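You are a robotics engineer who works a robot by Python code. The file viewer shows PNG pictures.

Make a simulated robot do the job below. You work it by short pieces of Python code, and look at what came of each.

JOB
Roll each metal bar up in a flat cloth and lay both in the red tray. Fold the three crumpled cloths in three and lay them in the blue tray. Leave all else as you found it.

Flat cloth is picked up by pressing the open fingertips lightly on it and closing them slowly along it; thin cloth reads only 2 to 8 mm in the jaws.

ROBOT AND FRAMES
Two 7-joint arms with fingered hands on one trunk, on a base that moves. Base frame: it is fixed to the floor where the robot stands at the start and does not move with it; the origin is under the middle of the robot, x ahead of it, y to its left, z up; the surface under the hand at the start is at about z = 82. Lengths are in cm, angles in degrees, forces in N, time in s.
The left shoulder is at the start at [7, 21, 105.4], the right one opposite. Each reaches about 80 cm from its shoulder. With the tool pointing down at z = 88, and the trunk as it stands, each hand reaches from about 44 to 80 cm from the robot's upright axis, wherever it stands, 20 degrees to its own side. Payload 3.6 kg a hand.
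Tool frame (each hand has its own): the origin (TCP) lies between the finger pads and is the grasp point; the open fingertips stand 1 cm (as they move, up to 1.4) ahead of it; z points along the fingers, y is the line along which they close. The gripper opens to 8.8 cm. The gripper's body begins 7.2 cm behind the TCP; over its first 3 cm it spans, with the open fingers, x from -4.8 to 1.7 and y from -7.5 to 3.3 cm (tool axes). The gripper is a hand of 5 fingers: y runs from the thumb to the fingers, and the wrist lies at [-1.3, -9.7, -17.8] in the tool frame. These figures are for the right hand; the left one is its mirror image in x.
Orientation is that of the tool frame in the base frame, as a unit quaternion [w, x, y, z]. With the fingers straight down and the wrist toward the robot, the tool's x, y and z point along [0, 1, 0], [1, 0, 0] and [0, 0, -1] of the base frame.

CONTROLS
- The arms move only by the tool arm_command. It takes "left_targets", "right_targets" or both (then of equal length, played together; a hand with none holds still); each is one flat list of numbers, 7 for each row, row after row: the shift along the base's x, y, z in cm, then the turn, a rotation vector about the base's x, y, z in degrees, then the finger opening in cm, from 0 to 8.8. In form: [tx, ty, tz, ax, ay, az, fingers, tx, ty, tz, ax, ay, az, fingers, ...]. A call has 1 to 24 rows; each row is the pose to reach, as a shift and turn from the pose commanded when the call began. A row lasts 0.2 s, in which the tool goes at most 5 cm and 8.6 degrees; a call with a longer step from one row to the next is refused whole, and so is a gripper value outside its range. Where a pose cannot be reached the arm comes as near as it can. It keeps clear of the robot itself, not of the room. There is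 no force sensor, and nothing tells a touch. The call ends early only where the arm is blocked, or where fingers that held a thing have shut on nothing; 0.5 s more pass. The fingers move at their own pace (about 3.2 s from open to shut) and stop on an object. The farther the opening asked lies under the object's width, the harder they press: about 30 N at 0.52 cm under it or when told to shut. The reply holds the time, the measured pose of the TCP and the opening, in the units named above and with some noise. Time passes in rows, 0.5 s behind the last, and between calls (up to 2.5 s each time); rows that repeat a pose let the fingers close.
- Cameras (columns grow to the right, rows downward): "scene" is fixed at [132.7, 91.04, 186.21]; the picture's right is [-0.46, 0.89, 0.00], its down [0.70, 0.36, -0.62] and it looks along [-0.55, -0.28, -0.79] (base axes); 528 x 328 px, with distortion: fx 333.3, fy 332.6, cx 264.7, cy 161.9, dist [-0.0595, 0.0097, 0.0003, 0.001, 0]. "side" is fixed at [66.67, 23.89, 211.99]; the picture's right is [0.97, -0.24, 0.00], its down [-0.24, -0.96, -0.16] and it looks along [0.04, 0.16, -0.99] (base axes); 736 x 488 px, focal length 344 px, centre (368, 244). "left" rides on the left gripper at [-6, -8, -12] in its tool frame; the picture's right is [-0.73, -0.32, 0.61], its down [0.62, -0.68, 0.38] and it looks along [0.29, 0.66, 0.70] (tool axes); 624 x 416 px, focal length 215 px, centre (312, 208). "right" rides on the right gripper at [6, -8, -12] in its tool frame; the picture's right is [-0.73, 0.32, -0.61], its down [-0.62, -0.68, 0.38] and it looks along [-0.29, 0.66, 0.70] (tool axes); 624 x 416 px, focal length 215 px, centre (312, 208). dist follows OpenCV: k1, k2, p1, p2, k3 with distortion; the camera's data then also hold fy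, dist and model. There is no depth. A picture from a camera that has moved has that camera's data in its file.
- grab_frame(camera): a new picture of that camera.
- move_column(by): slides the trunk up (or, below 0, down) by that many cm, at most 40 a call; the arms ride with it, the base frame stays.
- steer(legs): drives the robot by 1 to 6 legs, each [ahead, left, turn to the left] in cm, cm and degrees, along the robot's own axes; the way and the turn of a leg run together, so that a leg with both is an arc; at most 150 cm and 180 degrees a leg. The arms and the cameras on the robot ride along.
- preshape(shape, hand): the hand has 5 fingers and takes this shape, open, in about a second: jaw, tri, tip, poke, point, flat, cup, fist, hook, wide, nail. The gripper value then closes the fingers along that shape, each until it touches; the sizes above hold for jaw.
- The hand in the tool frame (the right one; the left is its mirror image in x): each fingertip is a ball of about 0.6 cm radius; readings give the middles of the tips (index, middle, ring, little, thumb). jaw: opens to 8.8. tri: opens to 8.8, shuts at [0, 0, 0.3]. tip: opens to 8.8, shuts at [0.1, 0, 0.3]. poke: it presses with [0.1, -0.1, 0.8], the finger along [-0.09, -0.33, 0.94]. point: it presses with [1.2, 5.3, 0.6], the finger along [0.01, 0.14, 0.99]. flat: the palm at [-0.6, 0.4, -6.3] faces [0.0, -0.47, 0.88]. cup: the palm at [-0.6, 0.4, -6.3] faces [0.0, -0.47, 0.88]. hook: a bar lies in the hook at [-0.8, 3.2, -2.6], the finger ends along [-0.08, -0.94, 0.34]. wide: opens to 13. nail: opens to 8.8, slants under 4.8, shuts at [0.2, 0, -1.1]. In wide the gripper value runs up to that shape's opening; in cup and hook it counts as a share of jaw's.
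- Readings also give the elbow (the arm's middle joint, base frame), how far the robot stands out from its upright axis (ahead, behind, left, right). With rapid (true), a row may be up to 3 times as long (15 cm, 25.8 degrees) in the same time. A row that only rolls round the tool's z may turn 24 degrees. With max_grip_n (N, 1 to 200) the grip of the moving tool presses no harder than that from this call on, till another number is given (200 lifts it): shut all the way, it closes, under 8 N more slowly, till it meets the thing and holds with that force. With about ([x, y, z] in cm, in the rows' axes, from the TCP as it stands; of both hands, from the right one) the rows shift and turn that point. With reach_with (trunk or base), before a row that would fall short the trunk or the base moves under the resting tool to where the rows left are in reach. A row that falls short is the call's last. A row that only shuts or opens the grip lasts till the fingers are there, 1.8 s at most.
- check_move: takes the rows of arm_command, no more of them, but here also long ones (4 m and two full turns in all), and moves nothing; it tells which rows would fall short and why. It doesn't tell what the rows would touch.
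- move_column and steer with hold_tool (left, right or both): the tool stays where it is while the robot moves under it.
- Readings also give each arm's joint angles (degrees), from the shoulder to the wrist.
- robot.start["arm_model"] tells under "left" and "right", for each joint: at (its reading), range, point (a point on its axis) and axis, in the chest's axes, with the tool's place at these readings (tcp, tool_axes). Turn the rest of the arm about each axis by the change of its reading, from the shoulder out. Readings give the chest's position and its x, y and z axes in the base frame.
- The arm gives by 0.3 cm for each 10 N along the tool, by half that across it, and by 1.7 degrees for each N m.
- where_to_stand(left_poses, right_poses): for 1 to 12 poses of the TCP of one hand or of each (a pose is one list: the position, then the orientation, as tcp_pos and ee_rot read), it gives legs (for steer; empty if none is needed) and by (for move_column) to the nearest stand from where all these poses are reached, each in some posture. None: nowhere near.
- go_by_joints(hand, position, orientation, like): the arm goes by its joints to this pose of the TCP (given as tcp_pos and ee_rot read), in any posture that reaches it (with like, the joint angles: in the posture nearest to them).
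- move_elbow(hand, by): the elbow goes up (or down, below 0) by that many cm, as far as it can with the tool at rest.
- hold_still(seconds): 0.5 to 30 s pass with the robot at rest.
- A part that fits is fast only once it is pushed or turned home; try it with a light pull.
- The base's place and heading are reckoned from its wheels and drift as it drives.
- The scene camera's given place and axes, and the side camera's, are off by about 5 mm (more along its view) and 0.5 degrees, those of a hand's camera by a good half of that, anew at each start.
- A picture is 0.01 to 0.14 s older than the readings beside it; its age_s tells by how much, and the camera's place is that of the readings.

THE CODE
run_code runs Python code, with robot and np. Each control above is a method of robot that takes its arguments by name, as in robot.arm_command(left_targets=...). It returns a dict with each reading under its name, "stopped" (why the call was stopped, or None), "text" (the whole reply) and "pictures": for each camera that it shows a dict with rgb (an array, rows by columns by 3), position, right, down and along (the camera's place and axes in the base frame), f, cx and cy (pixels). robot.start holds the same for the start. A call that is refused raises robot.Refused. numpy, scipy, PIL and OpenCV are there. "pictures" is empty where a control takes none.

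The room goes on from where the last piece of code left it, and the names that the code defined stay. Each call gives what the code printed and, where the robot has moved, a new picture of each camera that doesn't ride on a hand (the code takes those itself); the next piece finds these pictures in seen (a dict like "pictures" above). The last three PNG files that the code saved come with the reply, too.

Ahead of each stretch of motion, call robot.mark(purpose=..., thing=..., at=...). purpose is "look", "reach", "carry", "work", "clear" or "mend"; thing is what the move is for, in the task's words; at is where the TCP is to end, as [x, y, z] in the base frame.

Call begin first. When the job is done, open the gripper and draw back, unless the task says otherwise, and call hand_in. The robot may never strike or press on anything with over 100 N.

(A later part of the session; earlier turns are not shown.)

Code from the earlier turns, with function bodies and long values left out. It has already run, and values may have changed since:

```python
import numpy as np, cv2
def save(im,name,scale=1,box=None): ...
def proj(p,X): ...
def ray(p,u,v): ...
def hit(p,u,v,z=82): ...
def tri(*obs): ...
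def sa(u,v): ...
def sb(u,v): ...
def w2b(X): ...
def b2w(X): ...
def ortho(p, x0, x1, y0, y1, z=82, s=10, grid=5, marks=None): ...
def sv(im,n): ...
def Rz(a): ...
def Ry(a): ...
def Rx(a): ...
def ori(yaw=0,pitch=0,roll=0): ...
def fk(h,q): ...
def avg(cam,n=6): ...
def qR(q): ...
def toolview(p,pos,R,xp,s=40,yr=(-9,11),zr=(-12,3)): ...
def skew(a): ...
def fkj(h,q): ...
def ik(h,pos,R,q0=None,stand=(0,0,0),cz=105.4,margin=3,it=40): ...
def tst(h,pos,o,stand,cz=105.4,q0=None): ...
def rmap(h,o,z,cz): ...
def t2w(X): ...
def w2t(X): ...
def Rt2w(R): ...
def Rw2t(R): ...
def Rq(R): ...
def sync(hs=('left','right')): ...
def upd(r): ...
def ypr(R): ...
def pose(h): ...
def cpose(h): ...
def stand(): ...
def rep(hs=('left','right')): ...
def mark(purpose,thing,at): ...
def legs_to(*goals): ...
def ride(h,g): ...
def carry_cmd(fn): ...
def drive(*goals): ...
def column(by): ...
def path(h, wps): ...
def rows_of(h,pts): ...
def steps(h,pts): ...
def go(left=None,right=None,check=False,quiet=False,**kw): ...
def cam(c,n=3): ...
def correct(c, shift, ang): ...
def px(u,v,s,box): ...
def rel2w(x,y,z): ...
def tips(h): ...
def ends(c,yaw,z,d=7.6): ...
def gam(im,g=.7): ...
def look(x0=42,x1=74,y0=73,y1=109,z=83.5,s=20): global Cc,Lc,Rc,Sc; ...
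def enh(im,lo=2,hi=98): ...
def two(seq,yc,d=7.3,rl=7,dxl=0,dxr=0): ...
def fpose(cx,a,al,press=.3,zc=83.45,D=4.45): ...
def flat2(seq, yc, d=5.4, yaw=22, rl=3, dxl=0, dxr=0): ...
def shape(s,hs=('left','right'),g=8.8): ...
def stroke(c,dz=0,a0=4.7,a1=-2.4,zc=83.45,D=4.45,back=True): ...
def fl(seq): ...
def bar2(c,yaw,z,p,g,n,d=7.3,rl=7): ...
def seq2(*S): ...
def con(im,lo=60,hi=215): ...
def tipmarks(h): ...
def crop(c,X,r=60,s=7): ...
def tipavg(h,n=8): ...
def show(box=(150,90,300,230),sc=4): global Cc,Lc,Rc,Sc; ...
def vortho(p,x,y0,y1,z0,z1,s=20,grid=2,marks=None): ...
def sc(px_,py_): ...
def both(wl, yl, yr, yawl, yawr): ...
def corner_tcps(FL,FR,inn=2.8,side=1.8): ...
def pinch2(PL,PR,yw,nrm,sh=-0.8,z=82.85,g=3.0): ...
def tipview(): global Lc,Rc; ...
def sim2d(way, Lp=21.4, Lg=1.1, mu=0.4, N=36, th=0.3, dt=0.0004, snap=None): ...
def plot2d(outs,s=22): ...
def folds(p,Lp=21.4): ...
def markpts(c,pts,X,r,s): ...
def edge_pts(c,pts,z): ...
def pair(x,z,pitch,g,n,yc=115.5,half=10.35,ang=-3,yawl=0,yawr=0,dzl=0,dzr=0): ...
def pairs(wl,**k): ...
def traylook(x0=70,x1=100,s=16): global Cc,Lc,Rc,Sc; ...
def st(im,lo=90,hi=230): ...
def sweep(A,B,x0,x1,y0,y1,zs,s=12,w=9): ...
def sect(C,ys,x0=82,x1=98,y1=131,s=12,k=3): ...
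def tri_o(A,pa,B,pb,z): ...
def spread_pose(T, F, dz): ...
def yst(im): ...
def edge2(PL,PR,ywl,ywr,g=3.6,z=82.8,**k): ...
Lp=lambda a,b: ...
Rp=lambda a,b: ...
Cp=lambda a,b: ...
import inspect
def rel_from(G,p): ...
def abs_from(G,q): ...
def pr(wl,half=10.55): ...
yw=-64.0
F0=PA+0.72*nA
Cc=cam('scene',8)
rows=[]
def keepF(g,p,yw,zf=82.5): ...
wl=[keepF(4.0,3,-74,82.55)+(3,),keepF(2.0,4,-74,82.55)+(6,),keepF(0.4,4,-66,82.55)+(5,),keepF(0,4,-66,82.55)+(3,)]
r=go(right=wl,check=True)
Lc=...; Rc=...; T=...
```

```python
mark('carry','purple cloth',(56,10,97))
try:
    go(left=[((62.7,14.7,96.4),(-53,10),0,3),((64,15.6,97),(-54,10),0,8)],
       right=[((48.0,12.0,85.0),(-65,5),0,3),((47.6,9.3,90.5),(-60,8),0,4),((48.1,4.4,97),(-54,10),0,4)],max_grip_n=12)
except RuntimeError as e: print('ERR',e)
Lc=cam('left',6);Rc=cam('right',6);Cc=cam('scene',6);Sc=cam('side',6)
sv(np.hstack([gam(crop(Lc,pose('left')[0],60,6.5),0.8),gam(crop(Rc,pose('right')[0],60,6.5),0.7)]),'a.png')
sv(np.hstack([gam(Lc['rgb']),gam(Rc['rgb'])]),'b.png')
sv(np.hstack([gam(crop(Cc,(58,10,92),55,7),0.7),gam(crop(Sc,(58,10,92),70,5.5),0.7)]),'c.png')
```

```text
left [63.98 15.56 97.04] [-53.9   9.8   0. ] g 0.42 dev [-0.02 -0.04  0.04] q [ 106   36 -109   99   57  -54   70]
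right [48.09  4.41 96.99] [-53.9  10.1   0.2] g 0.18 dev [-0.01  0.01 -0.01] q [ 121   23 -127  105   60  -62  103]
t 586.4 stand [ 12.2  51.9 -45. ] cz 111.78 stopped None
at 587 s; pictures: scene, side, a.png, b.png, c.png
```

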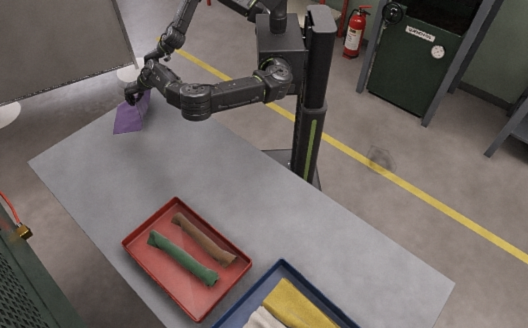

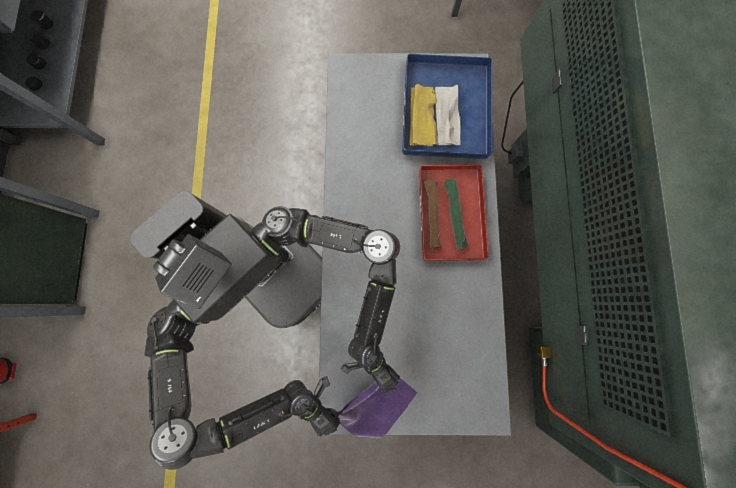

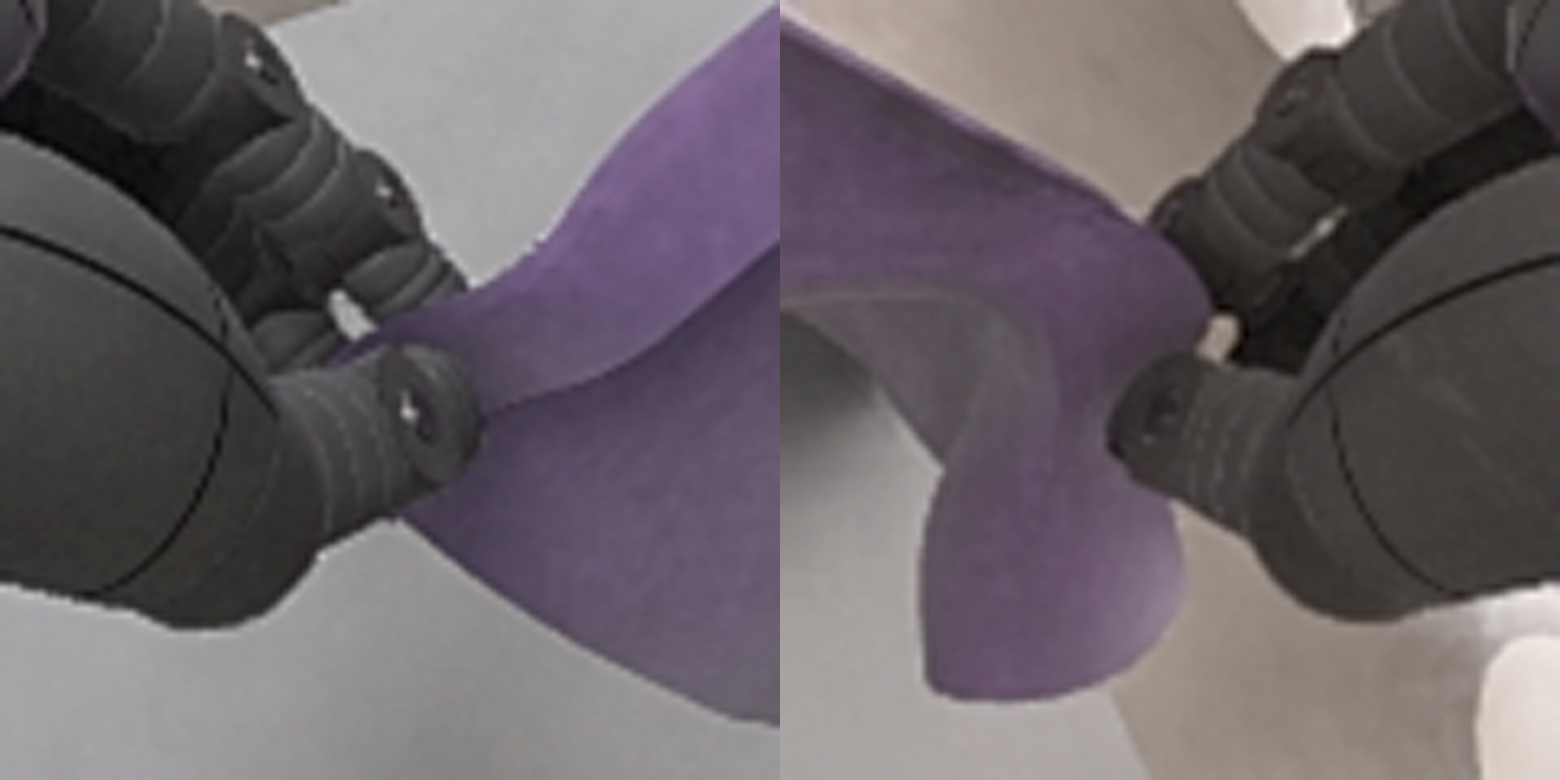

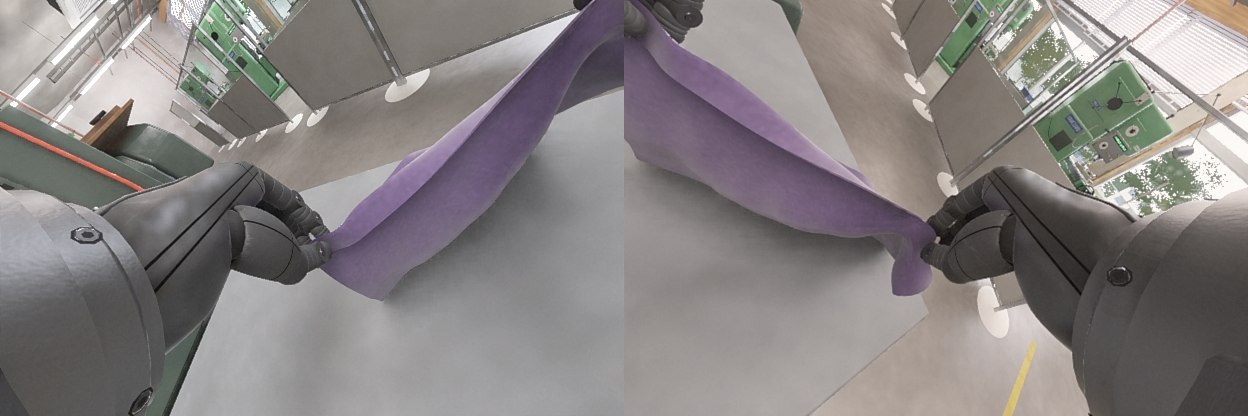

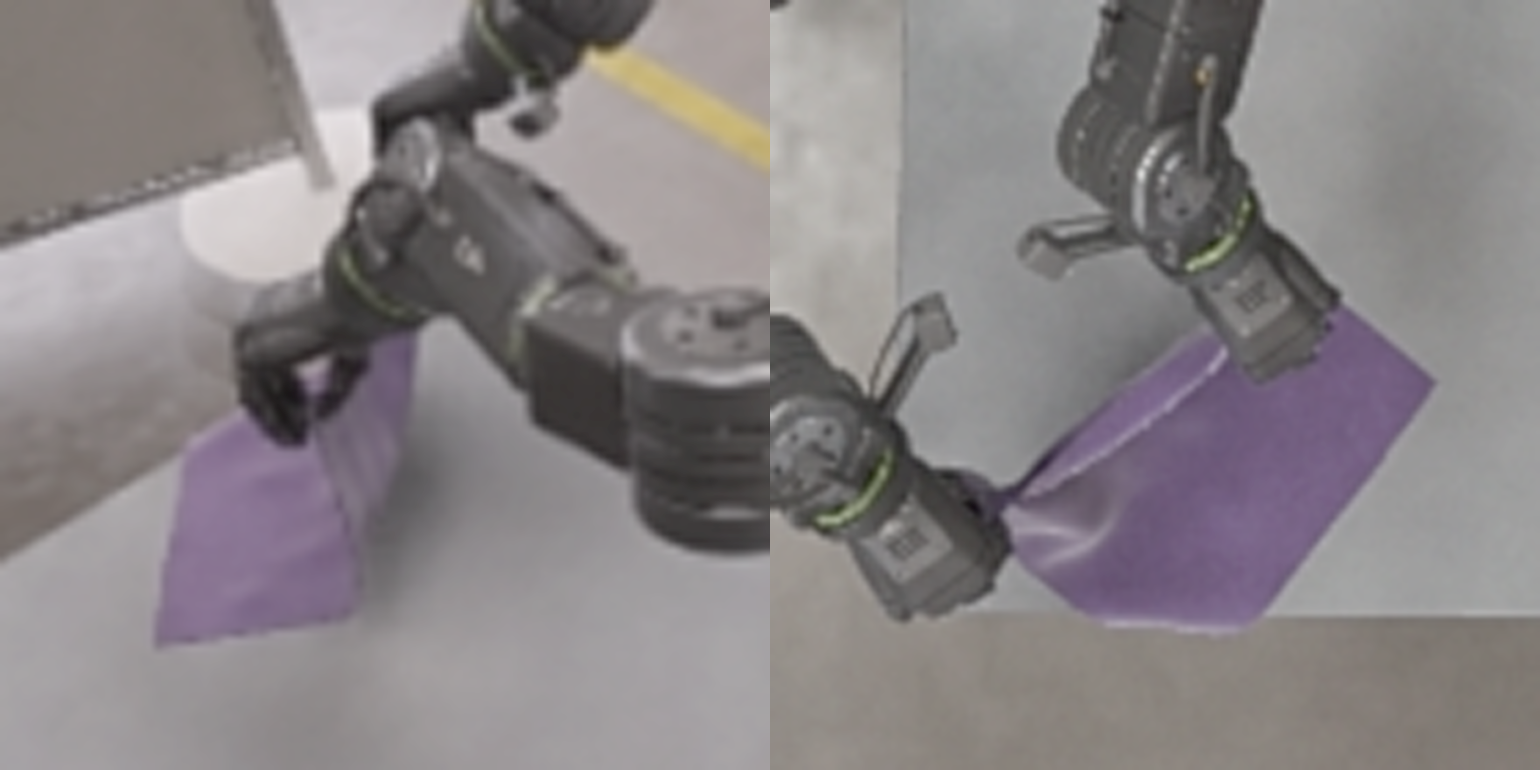

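```python
mark('carry','purple cloth',(67,15,113))
kw=pr([(60.5,11.8,104,-51,14,6),(67.5,15.0,113,-47,20,8)],half=9.65)
try:
    go(**kw)
except RuntimeError as e: print('ERR',e)
Lc=cam('left',6);Rc=cam('right',6);Cc=cam('scene',6);Sc=cam('side',6)
sv(np.hstack([gam(crop(Lc,pose('left')[0],60,6.5),0.8),gam(crop(Rc,pose('right')[0],60,6.5),0.7)]),'a.png')
sv(np.hstack([gam(Lc['rgb']),gam(Rc['rgb'])]),'b.png')
sv(np.hstack([gam(crop(Cc,(67,15,99),55,7),0.7),gam(crop(Sc,(67,15,102),70,5.5),0.7)]),'c.png')
```

```text
left [ 74.55  21.65 113.02] [-46.9  19.9  -0.1] g 0.37 dev [-0.01  0.07  0.02] q [ 120   48 -105   93   68  -56   53]
right [ 60.43   8.45 113.01] [-47.   20.   -0.1] g 0.16 dev [-0.01  0.03  0.01] q [ 125    7 -112   77   71  -64   81]
t 591.0 stand [ 12.2  51.9 -45. ] cz 111.76 stopped None
at 593 s; pictures: scene, side, a.png, b.png, c.png
```

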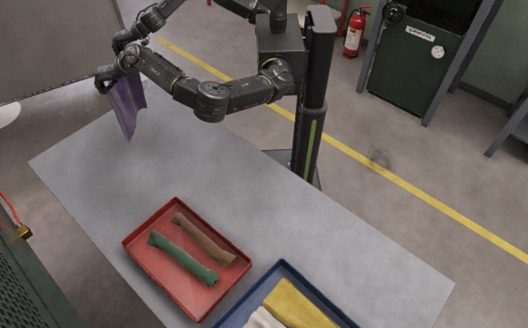

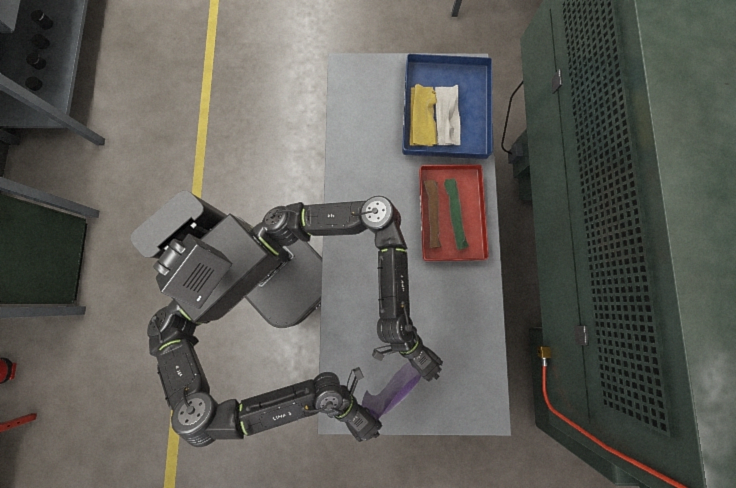

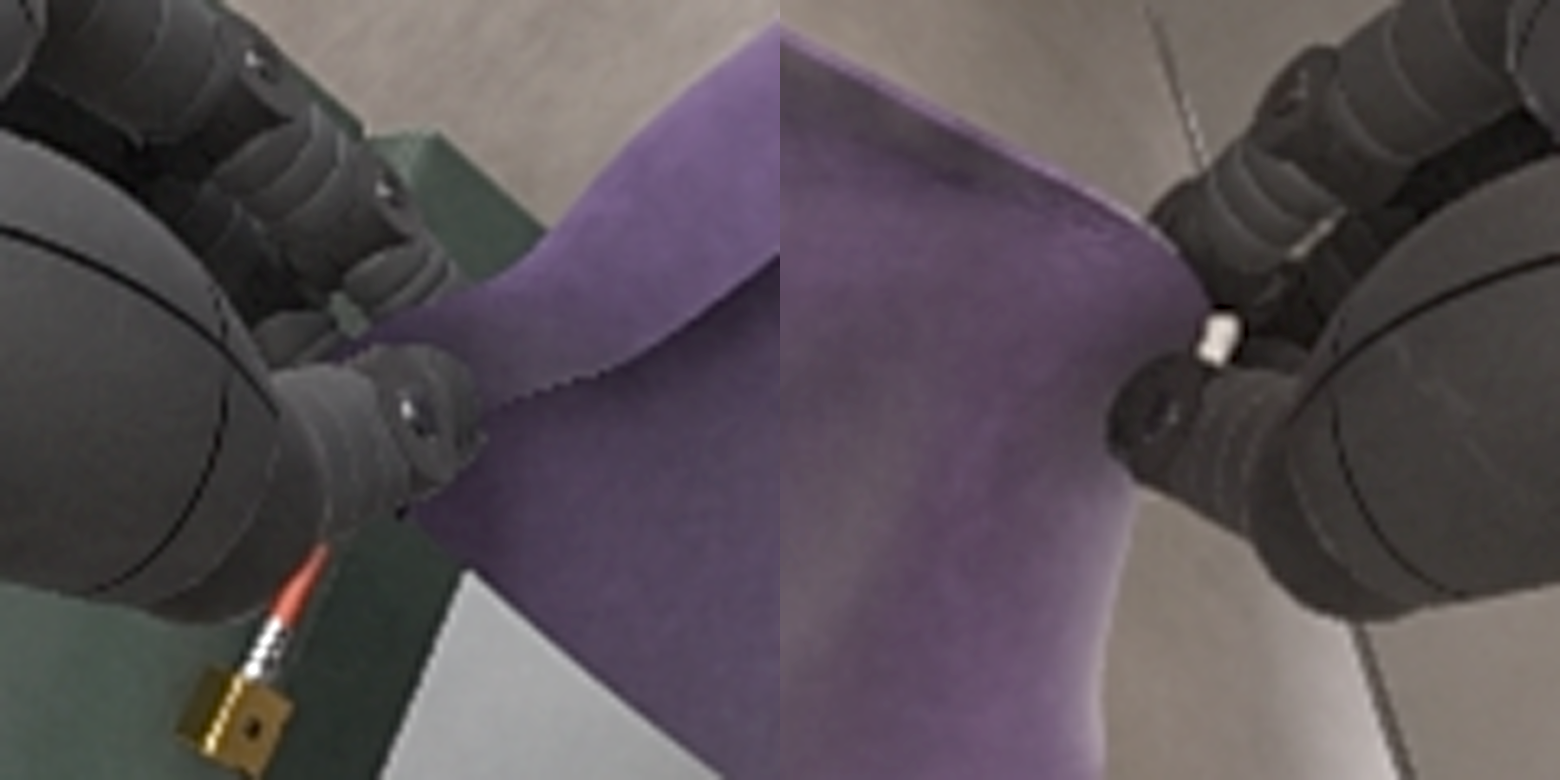

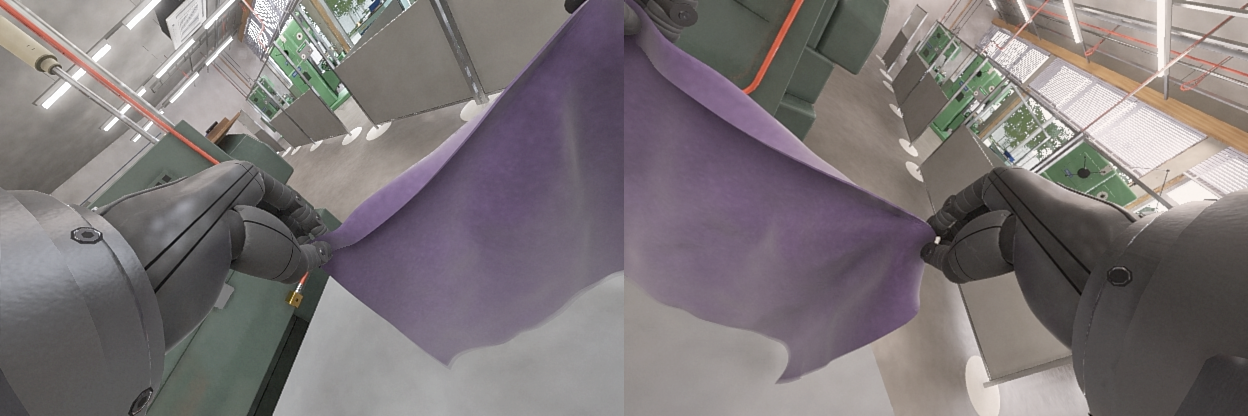

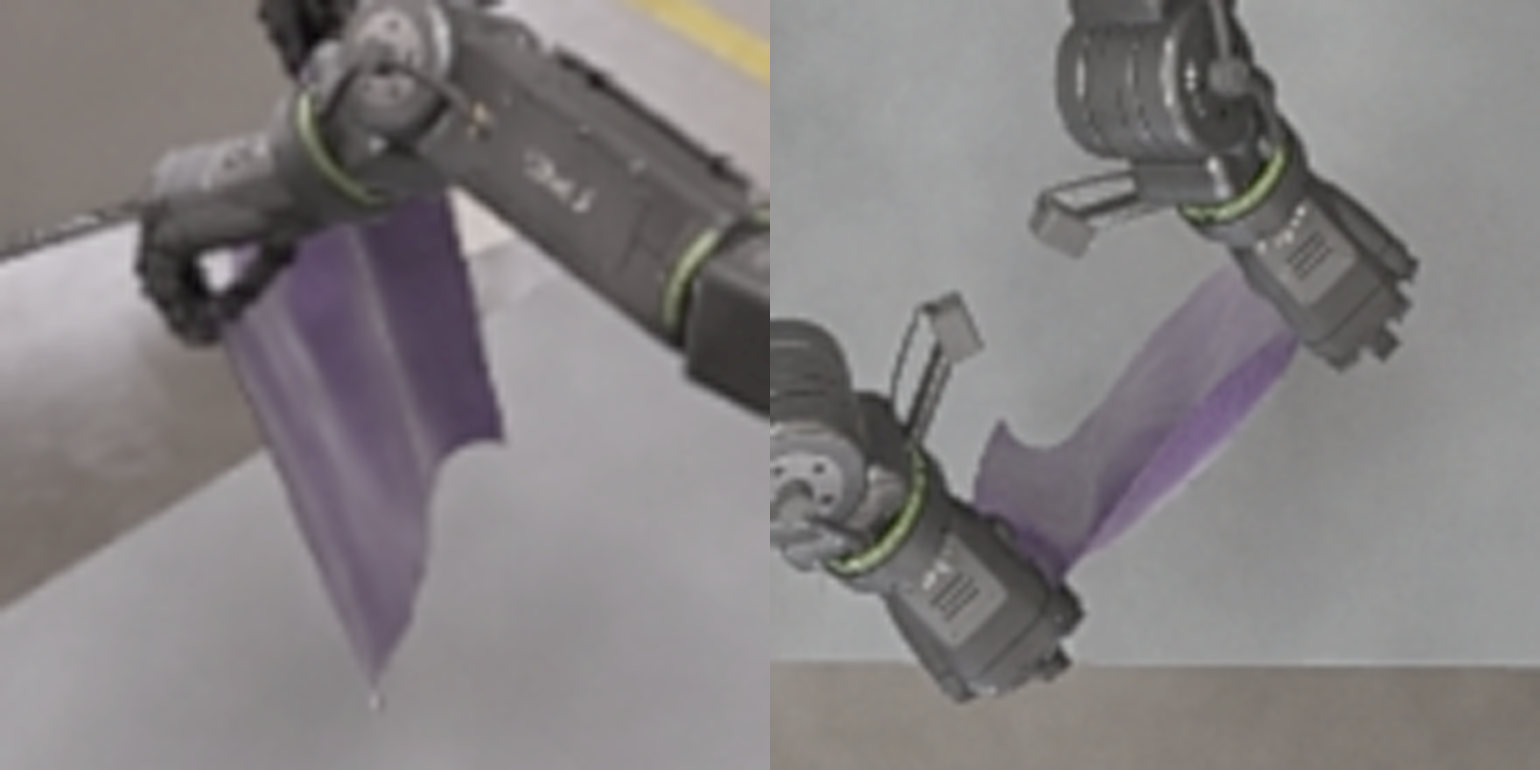

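```python
def T3(*a):
    X=tri(*a)
    return (np.round(b2w(X[0]),1),X[1]) if isinstance(X,tuple) else np.round(b2w(X),1)
print(T3((Lc,451,366),(Cc,proj(Cc,w2b(np.array([67,15,99.])))[0]-55+375/7,proj(Cc,w2b(np.array([67,15,99.])))[1]-55+695/7)))
pc=proj(Cc,w2b(np.array([67,15,99.])));ps=proj(Sc,w2b(np.array([67,15,102.])))
print(pc,ps)
print(T3((Rc,777-624,384),(Cc,pc[0]-55+503/7,pc[1]-55+440/7),(Sc,ps[0]-70+(1000-770)/5.5,ps[1]-70+423/5.5)))
```

```text
(array([76.4, 22.4, 85.9]), [0.85, 0.85])
[130.18038598 100.16486776] [395.10219214 384.38797215]
(array([58.5,  9.1, 85.4]), [0.5, 0.46, 0.19])
at 593 s; pictures: none, as the robot has not moved
```

```python
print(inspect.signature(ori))
ql=np.array([120,48,-105,93,68,-56,53.]);qr=np.array([125,7,-112,77,71,-64,81.])
print(ik('right',pose('right')[0],pose('right')[1],q0=qr,stand=tuple(stand()),cz=111.8))
print(robot.start['arm_model']['right']['joints'][0] if 'joints' in robot.start['arm_model']['right'] else robot.start['arm_model']['right'])
```

```text
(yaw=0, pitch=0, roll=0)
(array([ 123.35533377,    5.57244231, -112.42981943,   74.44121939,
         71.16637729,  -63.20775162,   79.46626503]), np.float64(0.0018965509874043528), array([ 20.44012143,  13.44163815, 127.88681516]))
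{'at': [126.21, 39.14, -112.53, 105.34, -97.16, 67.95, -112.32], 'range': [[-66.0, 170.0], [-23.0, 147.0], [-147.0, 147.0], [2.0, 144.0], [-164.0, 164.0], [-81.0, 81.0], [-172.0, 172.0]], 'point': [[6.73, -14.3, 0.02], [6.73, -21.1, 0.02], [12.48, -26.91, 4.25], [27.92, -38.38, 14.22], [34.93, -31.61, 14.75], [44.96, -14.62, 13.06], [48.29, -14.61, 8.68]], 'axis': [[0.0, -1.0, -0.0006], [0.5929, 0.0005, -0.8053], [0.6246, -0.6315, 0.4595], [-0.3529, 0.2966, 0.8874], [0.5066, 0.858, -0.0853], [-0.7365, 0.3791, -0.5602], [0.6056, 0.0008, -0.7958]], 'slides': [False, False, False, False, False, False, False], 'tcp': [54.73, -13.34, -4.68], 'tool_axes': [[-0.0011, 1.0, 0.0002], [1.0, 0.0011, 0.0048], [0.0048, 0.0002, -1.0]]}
at 593 s; pictures: none, as the robot has not moved
```

```python
keys=[(104.2,115.5,26),(104.2,109.5,26),(95.8,100.5,22),(105.0,92,26),(97.5,84.8,18)]
for S in [(27,103,2),(27,106,4),(27,105,8),(28,107,0),(25,104,8)]:
    out=[]
    for h,y,dy,q in (('left',126,0,ql),('right',106.7,22,qr)):
        q0=q.copy();o=[]
        for (x,z,p) in keys:
            xx=x+(y-115)*np.tan(np.radians(3))
            q0,e,el=ik(h,np.array([xx,y,z]),ori(-3+dy,p),q0=q0,stand=S,cz=111.8)
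            o.append((round(float(e),2),int(q0[3]),int(q0[1]),int(q0[5])))
        out.append(o)
    print(S);print(' L',out[0]);print(' R',out[1])
```

```text
(27, 103, 2)
 L [(0.02, 44, 23, -40), (0.02, 52, 26, -35), (0.01, 85, 41, -37), (0.01, 48, 23, -17), (0.02, 70, 33, -27)]
 R [(0.01, 32, 0, -39), (0.0, 42, 3, -33), (0.0, 78, 11, -33), (0.02, 38, -2, -15), (0.01, 62, 3, -24)]
(27, 106, 4)
 L [(0.01, 40, 16, -41), (0.02, 48, 19, -35), (0.01, 83, 34, -38), (0.01, 45, 16, -18), (0.0, 67, 26, -28)]
 R [(0.01, 44, 10, -38), (0.0, 52, 12, -32), (0.01, 84, 20, -34), (0.01, 49, 7, -16), (0.02, 69, 14, -28)]
(27, 105, 8)
 L [(0.01, 25, 5, -40), (0.01, 38, 11, -34), (0.0, 78, 27, -33), (0.02, 33, 7, -14), (0.01, 61, 17, -21)]
 R [(0.0, 52, 16, -38), (0.0, 58, 18, -33), (0.01, 88, 25, -37), (0.01, 56, 14, -21), (0.01, 74, 20, -31)]
(28, 107, 0)
 L [(0.0, 54, 26, -43), (0.01, 61, 28, -38), (0.0, 90, 41, -43), (0.0, 58, 26, -25), (0.01, 76, 34, -34)]
 R [(0.01, 42, 5, -38), (0.0, 50, 8, -31), (0.01, 83, 16, -33), (0.01, 47, 3, -15), (0.0, 68, 10, -27)]
(25, 104, 8)
 L [(1.45, 6, -2, -40), (0.28, 11, 0, -35), (0.01, 70, 26, -32), (0.87, 11, 0, -17), (0.01, 51, 14, -17)]
 R [(0.01, 38, 9, -38), (0.0, 47, 12, -32), (0.02, 81, 20, -33), (0.01, 43, 7, -14), (0.0, 65, 14, -26)]
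at 593 s; pictures: none, as the robot has not moved
```

```python
G2=np.array([27,105,3.0]);S0=np.array(stand())
pl=abs_from(S0,rel_from(G2,(95.5,126.0)));prr=abs_from(S0,rel_from(G2,(94.5,106.75)))
dy=S0[2]-G2[2]
kw=dict(left=[((pl[0],pl[1],116.5),(-3+dy,22),0,8)],right=[((prr[0],prr[1],116.9),(-3+dy+22,22),0,8)])
print(pl,prr)
mark('carry','purple cloth',(95,116,116.5))
try:
    go(**kw)
except RuntimeError as e: print('ERR',e)
Lc=cam('left',6);Rc=cam('right',6);Cc=cam('scene',6);Sc=cam('side',6)
sv(np.hstack([gam(crop(Lc,pose('left')[0],60,6.5),0.8),gam(crop(Rc,pose('right')[0],60,6.5),0.7)]),'a.png')
sv(np.hstack([gam(Lc['rgb']),gam(Rc['rgb'])]),'b.png')
sv(np.hstack([gam(crop(Cc,(66,10,102),55,7),0.7),gam(crop(Sc,(66,10,105),70,5.5),0.7)]),'c.png')
```

```text
[73.67068154 15.07073573] [58.69601305  2.93311639]
left [ 73.6   15.06 116.49] [-50.9  22.   -0.1] g 0.37 dev [-0.07 -0.01 -0.01] q [ 119   36 -103   79   73  -52   47]
right [ 58.66   2.98 116.89] [-28.9  22.1   0. ] g 0.16 dev [-0.04  0.05 -0.01] q [ 123   20 -108   77   78  -47   53]
t 595.6 stand [ 12.2  51.9 -45. ] cz 111.73 stopped None
at 598 s; pictures: scene, side, a.png, b.png, c.png
```

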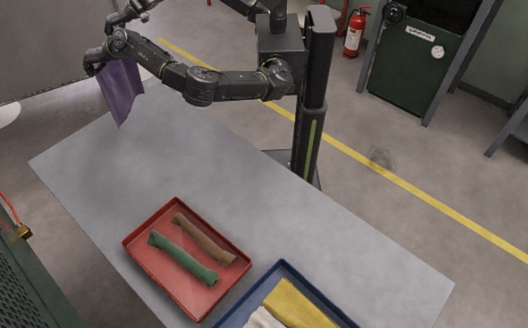

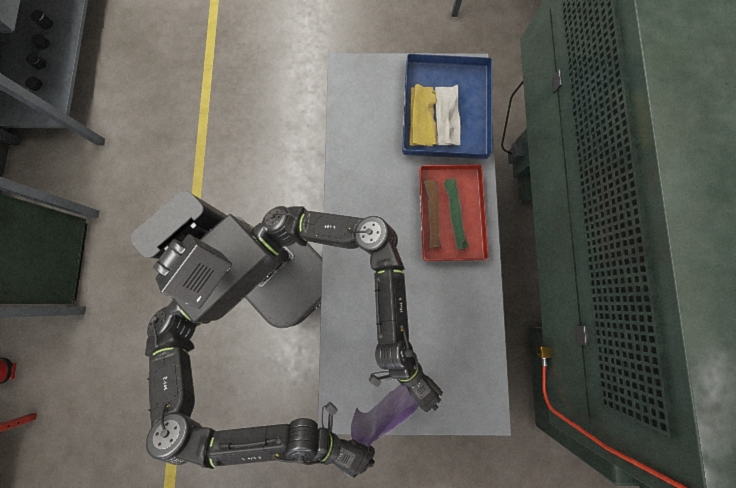

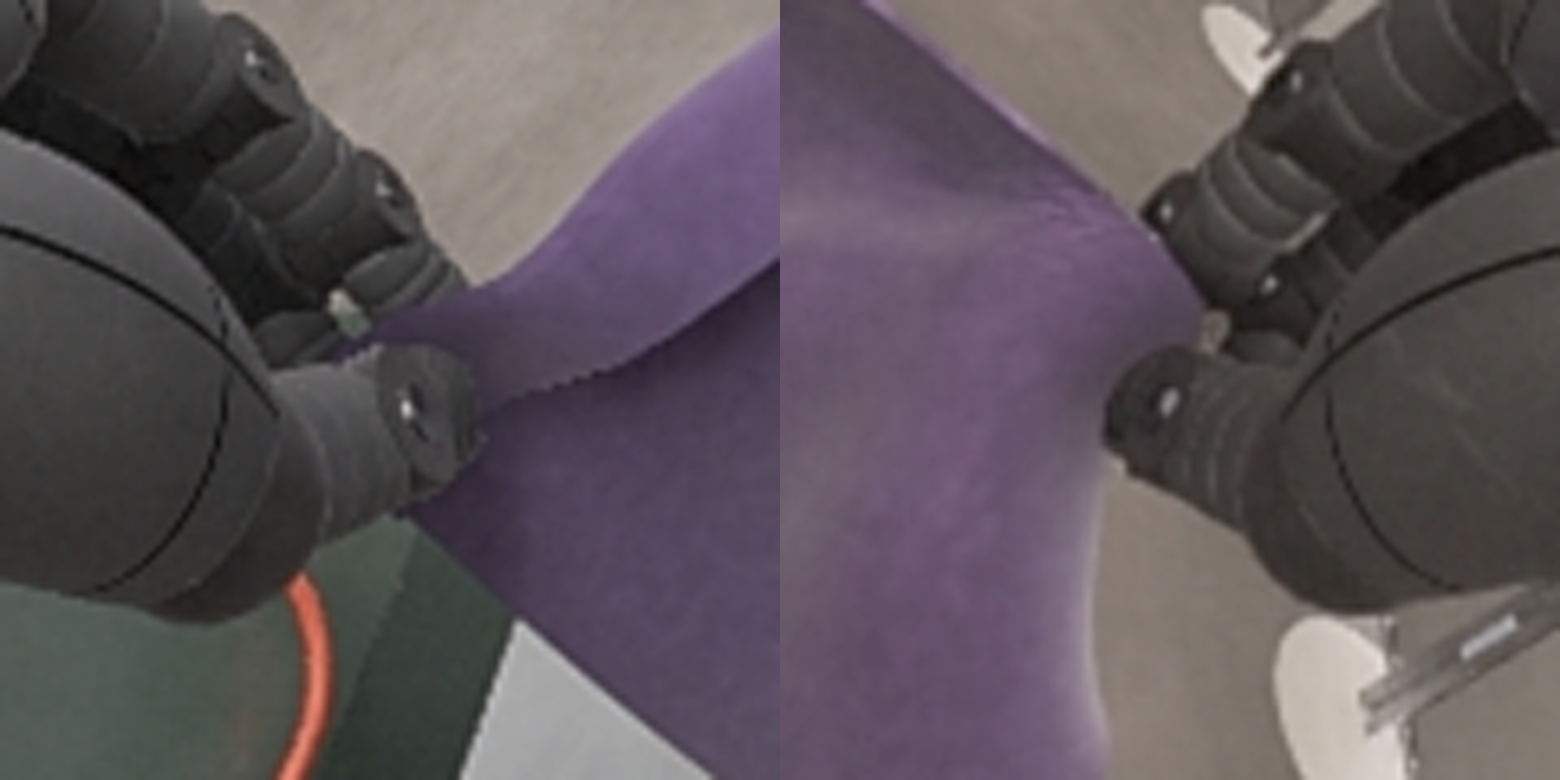

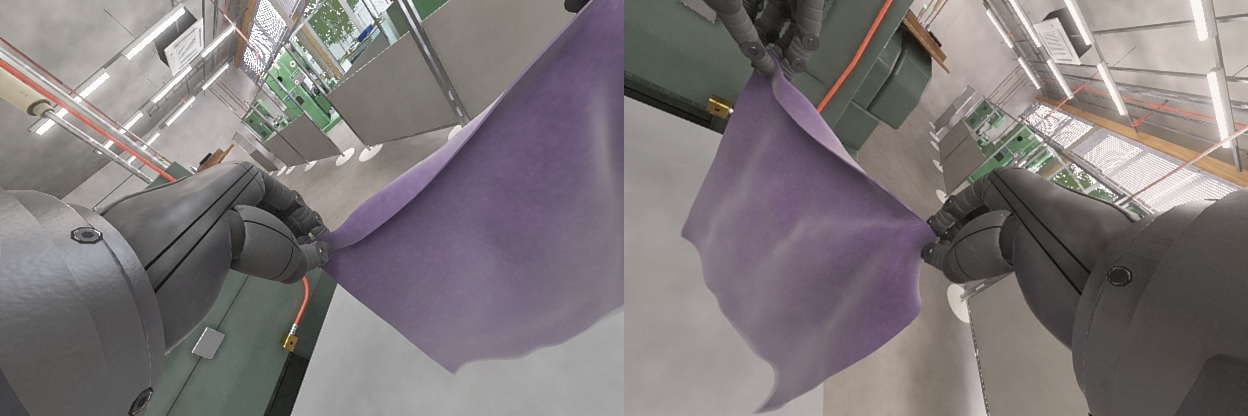

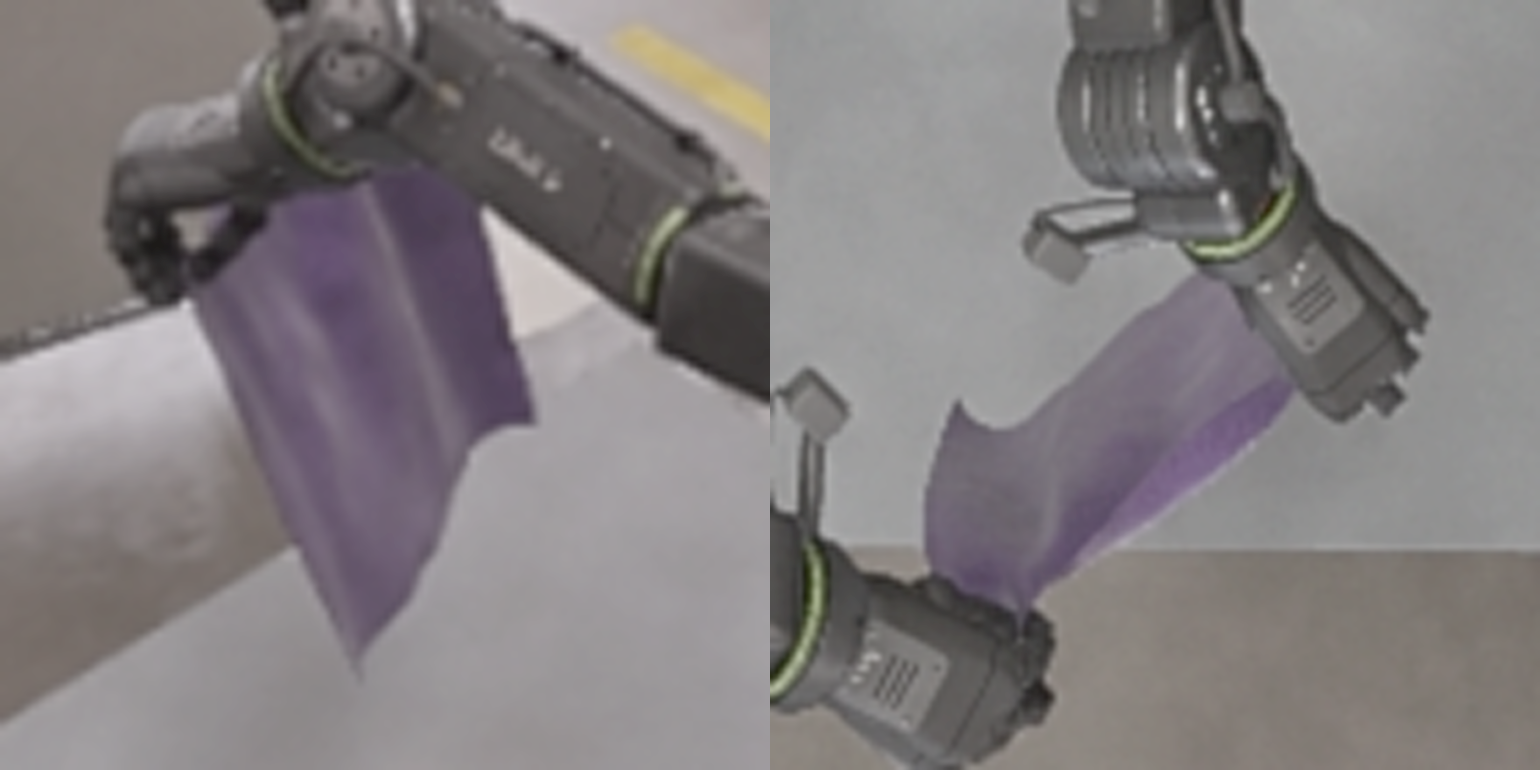

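```python
def pr2(wl,half=9.65):
    Ls=[];Rs=[]
    for (mx,my,z,yaw,pitch,yr,n) in wl:
        l=np.array([-np.sin(np.radians(yaw)),np.cos(np.radians(yaw))])*half
        Ls.append(((mx+l[0],my+l[1],z),(yaw,pitch),0,n)); Rs.append(((mx-l[0],my-l[1],z+0.3),(yaw+yr,pitch),0,n))
    return dict(left=Ls,right=Rs)
W1=[(76.2,11.2,112.5,-38,26,20,7),(75.3,11.9,109.2,-38,25,20,3),(69.3,16.6,101.5,-38,18,20,5)]
W2=[(62.5,21.9,93.5,-38,10,18,5),(53.9,28.6,84.6,-38,0,12,6)]
S0=tuple(stand())
for h,q in (('left',np.array([119,36,-103,79,73,-52,47.])),('right',np.array([123,20,-108,77,78,-47,53.]))):
    q0=q
    for p,o,g,n in pr2(W1+W2)[h]:
        q0,e,el=ik(h,np.array(p),ori(*o),q0=q0,stand=S0,cz=111.8);print(h,np.round(p,1),round(float(e),2),q0.round(0),el.round(0))
    n_=np.array([0.788,-0.616]);t_=np.array([0.616,0.788])
    P=np.array([53.9,28.6])+25.3*n_+(9.0 if h=='left' else -11.8)*t_
    q0,e,el=ik(h,np.array([P[0],P[1],82.8]),ori(-38,1),q0=q0,stand=S0,cz=111.8);print(' far',P.round(1),round(float(e),2),q0.round(0))
```

```text
left [ 82.1  18.8 112.5] 0.0 [ 115.   39. -108.   74.   60.  -48.   57.] [ 61.  58. 122.]
left [ 81.2  19.5 109.2] 0.0 [ 113.   42. -110.   79.   56.  -48.   63.] [ 61.  59. 121.]
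left [ 75.2  24.2 101.5] 0.0 [ 112.   51. -113.  100.   50.  -55.   73.] [ 62.  63. 119.]
left [68.4 29.5 93.5] 0.0 [ 108.   58. -116.  117.   45.  -61.   82.] [ 62.  67. 116.]
left [59.8 36.2 84.6] 0.0 [ 100.   63. -122.  132.   38.  -66.   93.] [ 62.  69. 113.]
 far [79.4 20.1] 0.01 [  92.   31. -119.   61.   73.  -38.   55.]
right [ 70.3   3.6 112.8] 0.02 [106.  -4. -99.  32.  93. -36.  15.] [ 26.  15. 120.]
right [ 69.4   4.3 109.5] 0.01 [ 106.    1. -105.   44.   88.  -33.   27.] [ 25.  13. 120.]
right [ 63.4   9.  101.8] 0.0 [ 112.   10. -118.   75.   71.  -32.   59.] [ 21.  10. 122.]
right [56.6 14.3 93.8] 0.0 [ 112.   13. -123.   95.   58.  -40.   81.] [ 19.   9. 122.]
right [48.  21.  84.9] 0.0 [ 106.   12. -125.  111.   50.  -54.  101.] [ 20.   8. 119.]
 far [66.6  3.7] 1.51 [  79.  -19. -118.    6.   97.  -42.   27.]
at 598 s; pictures: none, as the robot has not moved
```

```python
G3=np.array([3.5,47.0,-12.0])
mark('carry','purple cloth',(48.6,40.5,84.6))
drive(tuple(G3));sync();rep()
S0=np.array(stand())
def relw(wl):
    out=[]
    for (a,l,z,pitch,yr,n) in wl:
        m=abs_from(S0,(a,l));out.append((m[0],m[1],z,S0[2],pitch,yr,n))
    return out
W1=relw([(75.3,4,112.5,26,20,6),(74.3,3.5,109.2,25,20,3),(66.7,3.5,101.5,18,20,5)])
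W2=relw([(58,3.5,93.5,10,18,5),(45.5,3.5,84.6,0,12,7)])
kw=pr2(W1)
r=go(check=True,**kw);print(r['text'][:100])
if 'every row is in reach' in r['text']:
    try: go(**kw)
    except RuntimeError as e: print('ERR',e)
Lc=cam('left',6);Rc=cam('right',6);Cc=cam('scene',6);Sc=cam('side',6)
sv(np.hstack([gam(Lc['rgb']),gam(Rc['rgb'])]),'b.png')
sv(np.hstack([gam(crop(Cc,(73,36,88),70,5.5),0.7),gam(crop(Sc,(73,36,88),70,5.5),0.7)]),'c.png')
```

```text
[[-5.4, -8.6, 33.0]]
left [ 75.24  48.96 116.48] [-18.2  21.9  -0. ] g 0.37 dev [-0.06 -0.05 -0.01] q [ 119   36 -103   79   73  -52   47]
right [ 69.19  30.77 116.87] [ 3.8 22.1  0.1] g 0.16 dev [-0.06  0.02 -0.01] q [ 123   20 -108   77   78  -47   53]
t 599.7 stand [  3.9  47.  -12.2] cz 111.73 stopped None
left [ 75.24  48.96 116.48] [-18.2  21.9  -0. ] g 0.37 dev [0. 0. 0.] q [ 119   36 -103   79   73  -52   47]
right [ 69.19  30.77 116.87] [ 3.8 22.1  0.1] g 0.16 dev [0. 0. 0.] q [ 123   20 -108   77   78  -47   53]
t 599.7 stand [  3.9  47.  -12.2] cz 111.73 stopped None
left rows 14 max step 2.8 cm 1.4 deg
right rows 14 max step 2.8 cm 1.4 deg
every row is in reach
left fingertips at the last pose, as now bent (base frame): [[82.6, 27.4, 101.5], [83.1, 28.8, 101.5], [83.3, 30.3, 101.6], [83.7, 31.5, 102.6], [81.8, 28.3, 101.4]]
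right fingertips at the last pose, as now bent (base frame): [[74.4, 11.4, 101.7], [74.1, 9.9, 101.8], [73.6, 8.6, 101.8], [73.3, 7.4, 102.9], [73.7, 10.8, 101.9]]
every row is in reach
left fingertips at the last pose, as now bent (base frame): [[82.6, 27.4, 101.
left [ 71.76  45.75 101.54] [-12.2  17.7  -0.1] g 0.37 dev [-0.09 -0.05  0.04] q [ 110   35 -111   93   52  -55   76]
right [ 67.7   26.85 101.85] [ 7.6 18.   0. ] g 0.16 dev [-0.08 -0.08  0.05] q [ 111   29 -113   88   62  -38   61]
t 603.9 stand [  3.9  47.1 -12.2] cz 111.72 stopped None
at 604 s; pictures: scene, side, b.png, c.png
```

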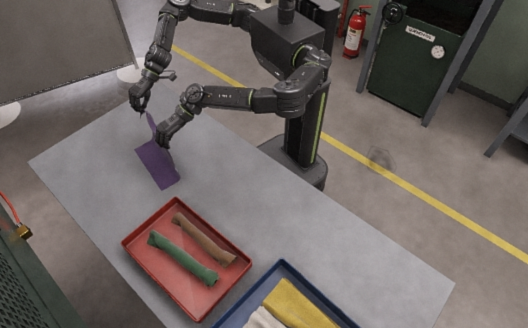

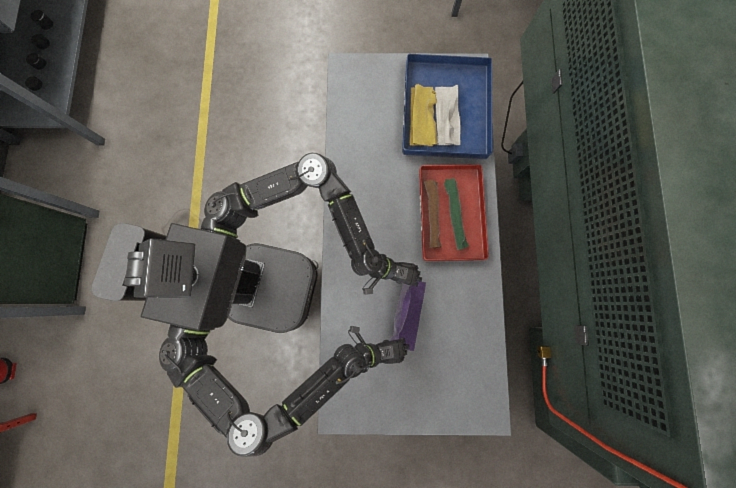

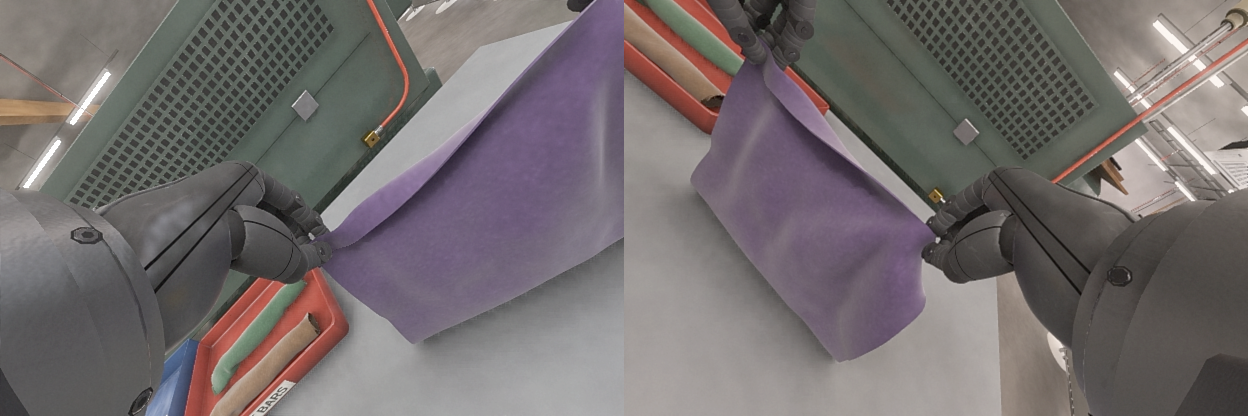

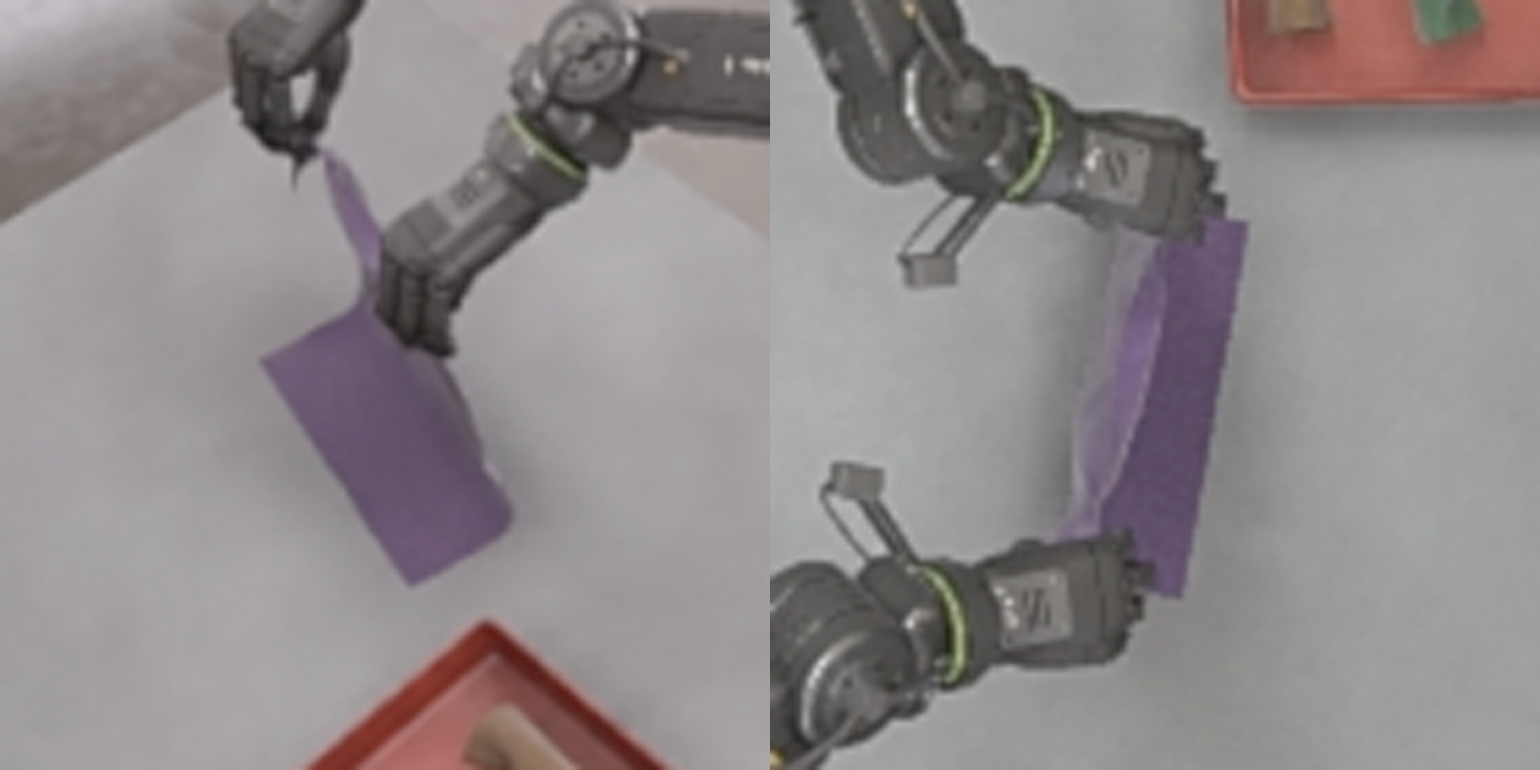

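```python
kw=pr2(W2)
try: go(**kw)
except RuntimeError as e: print('ERR',e)
Lc=cam('left',6);Rc=cam('right',6);Cc=cam('scene',6);Sc=cam('side',6)
sv(np.hstack([gam(Lc['rgb']),gam(Rc['rgb'])]),'b.png')
ims=[gam(ortho(c,42,82,18,58,82.2,13,2),0.7) for c in (Sc,Lc,Rc)]
sv(np.hstack(ims),'a.png')
sv(np.hstack([gam(crop(Cc,(58,38,83),70,5.5),0.7),gam(crop(Rc,pose('right')[0],70,5.5),0.7)]),'c.png')
```

```text
left [50.99 50.33 84.7 ] [-12.1   0.1  -0.1] g 0.37 dev [-0.14  0.05  0.1 ] q [  98   45 -119  130   39  -70  100]
right [47.01 31.4  84.93] [-0.2 -0.1  0.1] g 0.16 dev [-0.04 -0.02  0.03] q [ 100   34 -119  125   42  -65   97]
t 607.8 stand [  3.9  47.1 -12.2] cz 111.82 stopped None
at 608 s; pictures: scene, side, b.png, a.png, c.png
```

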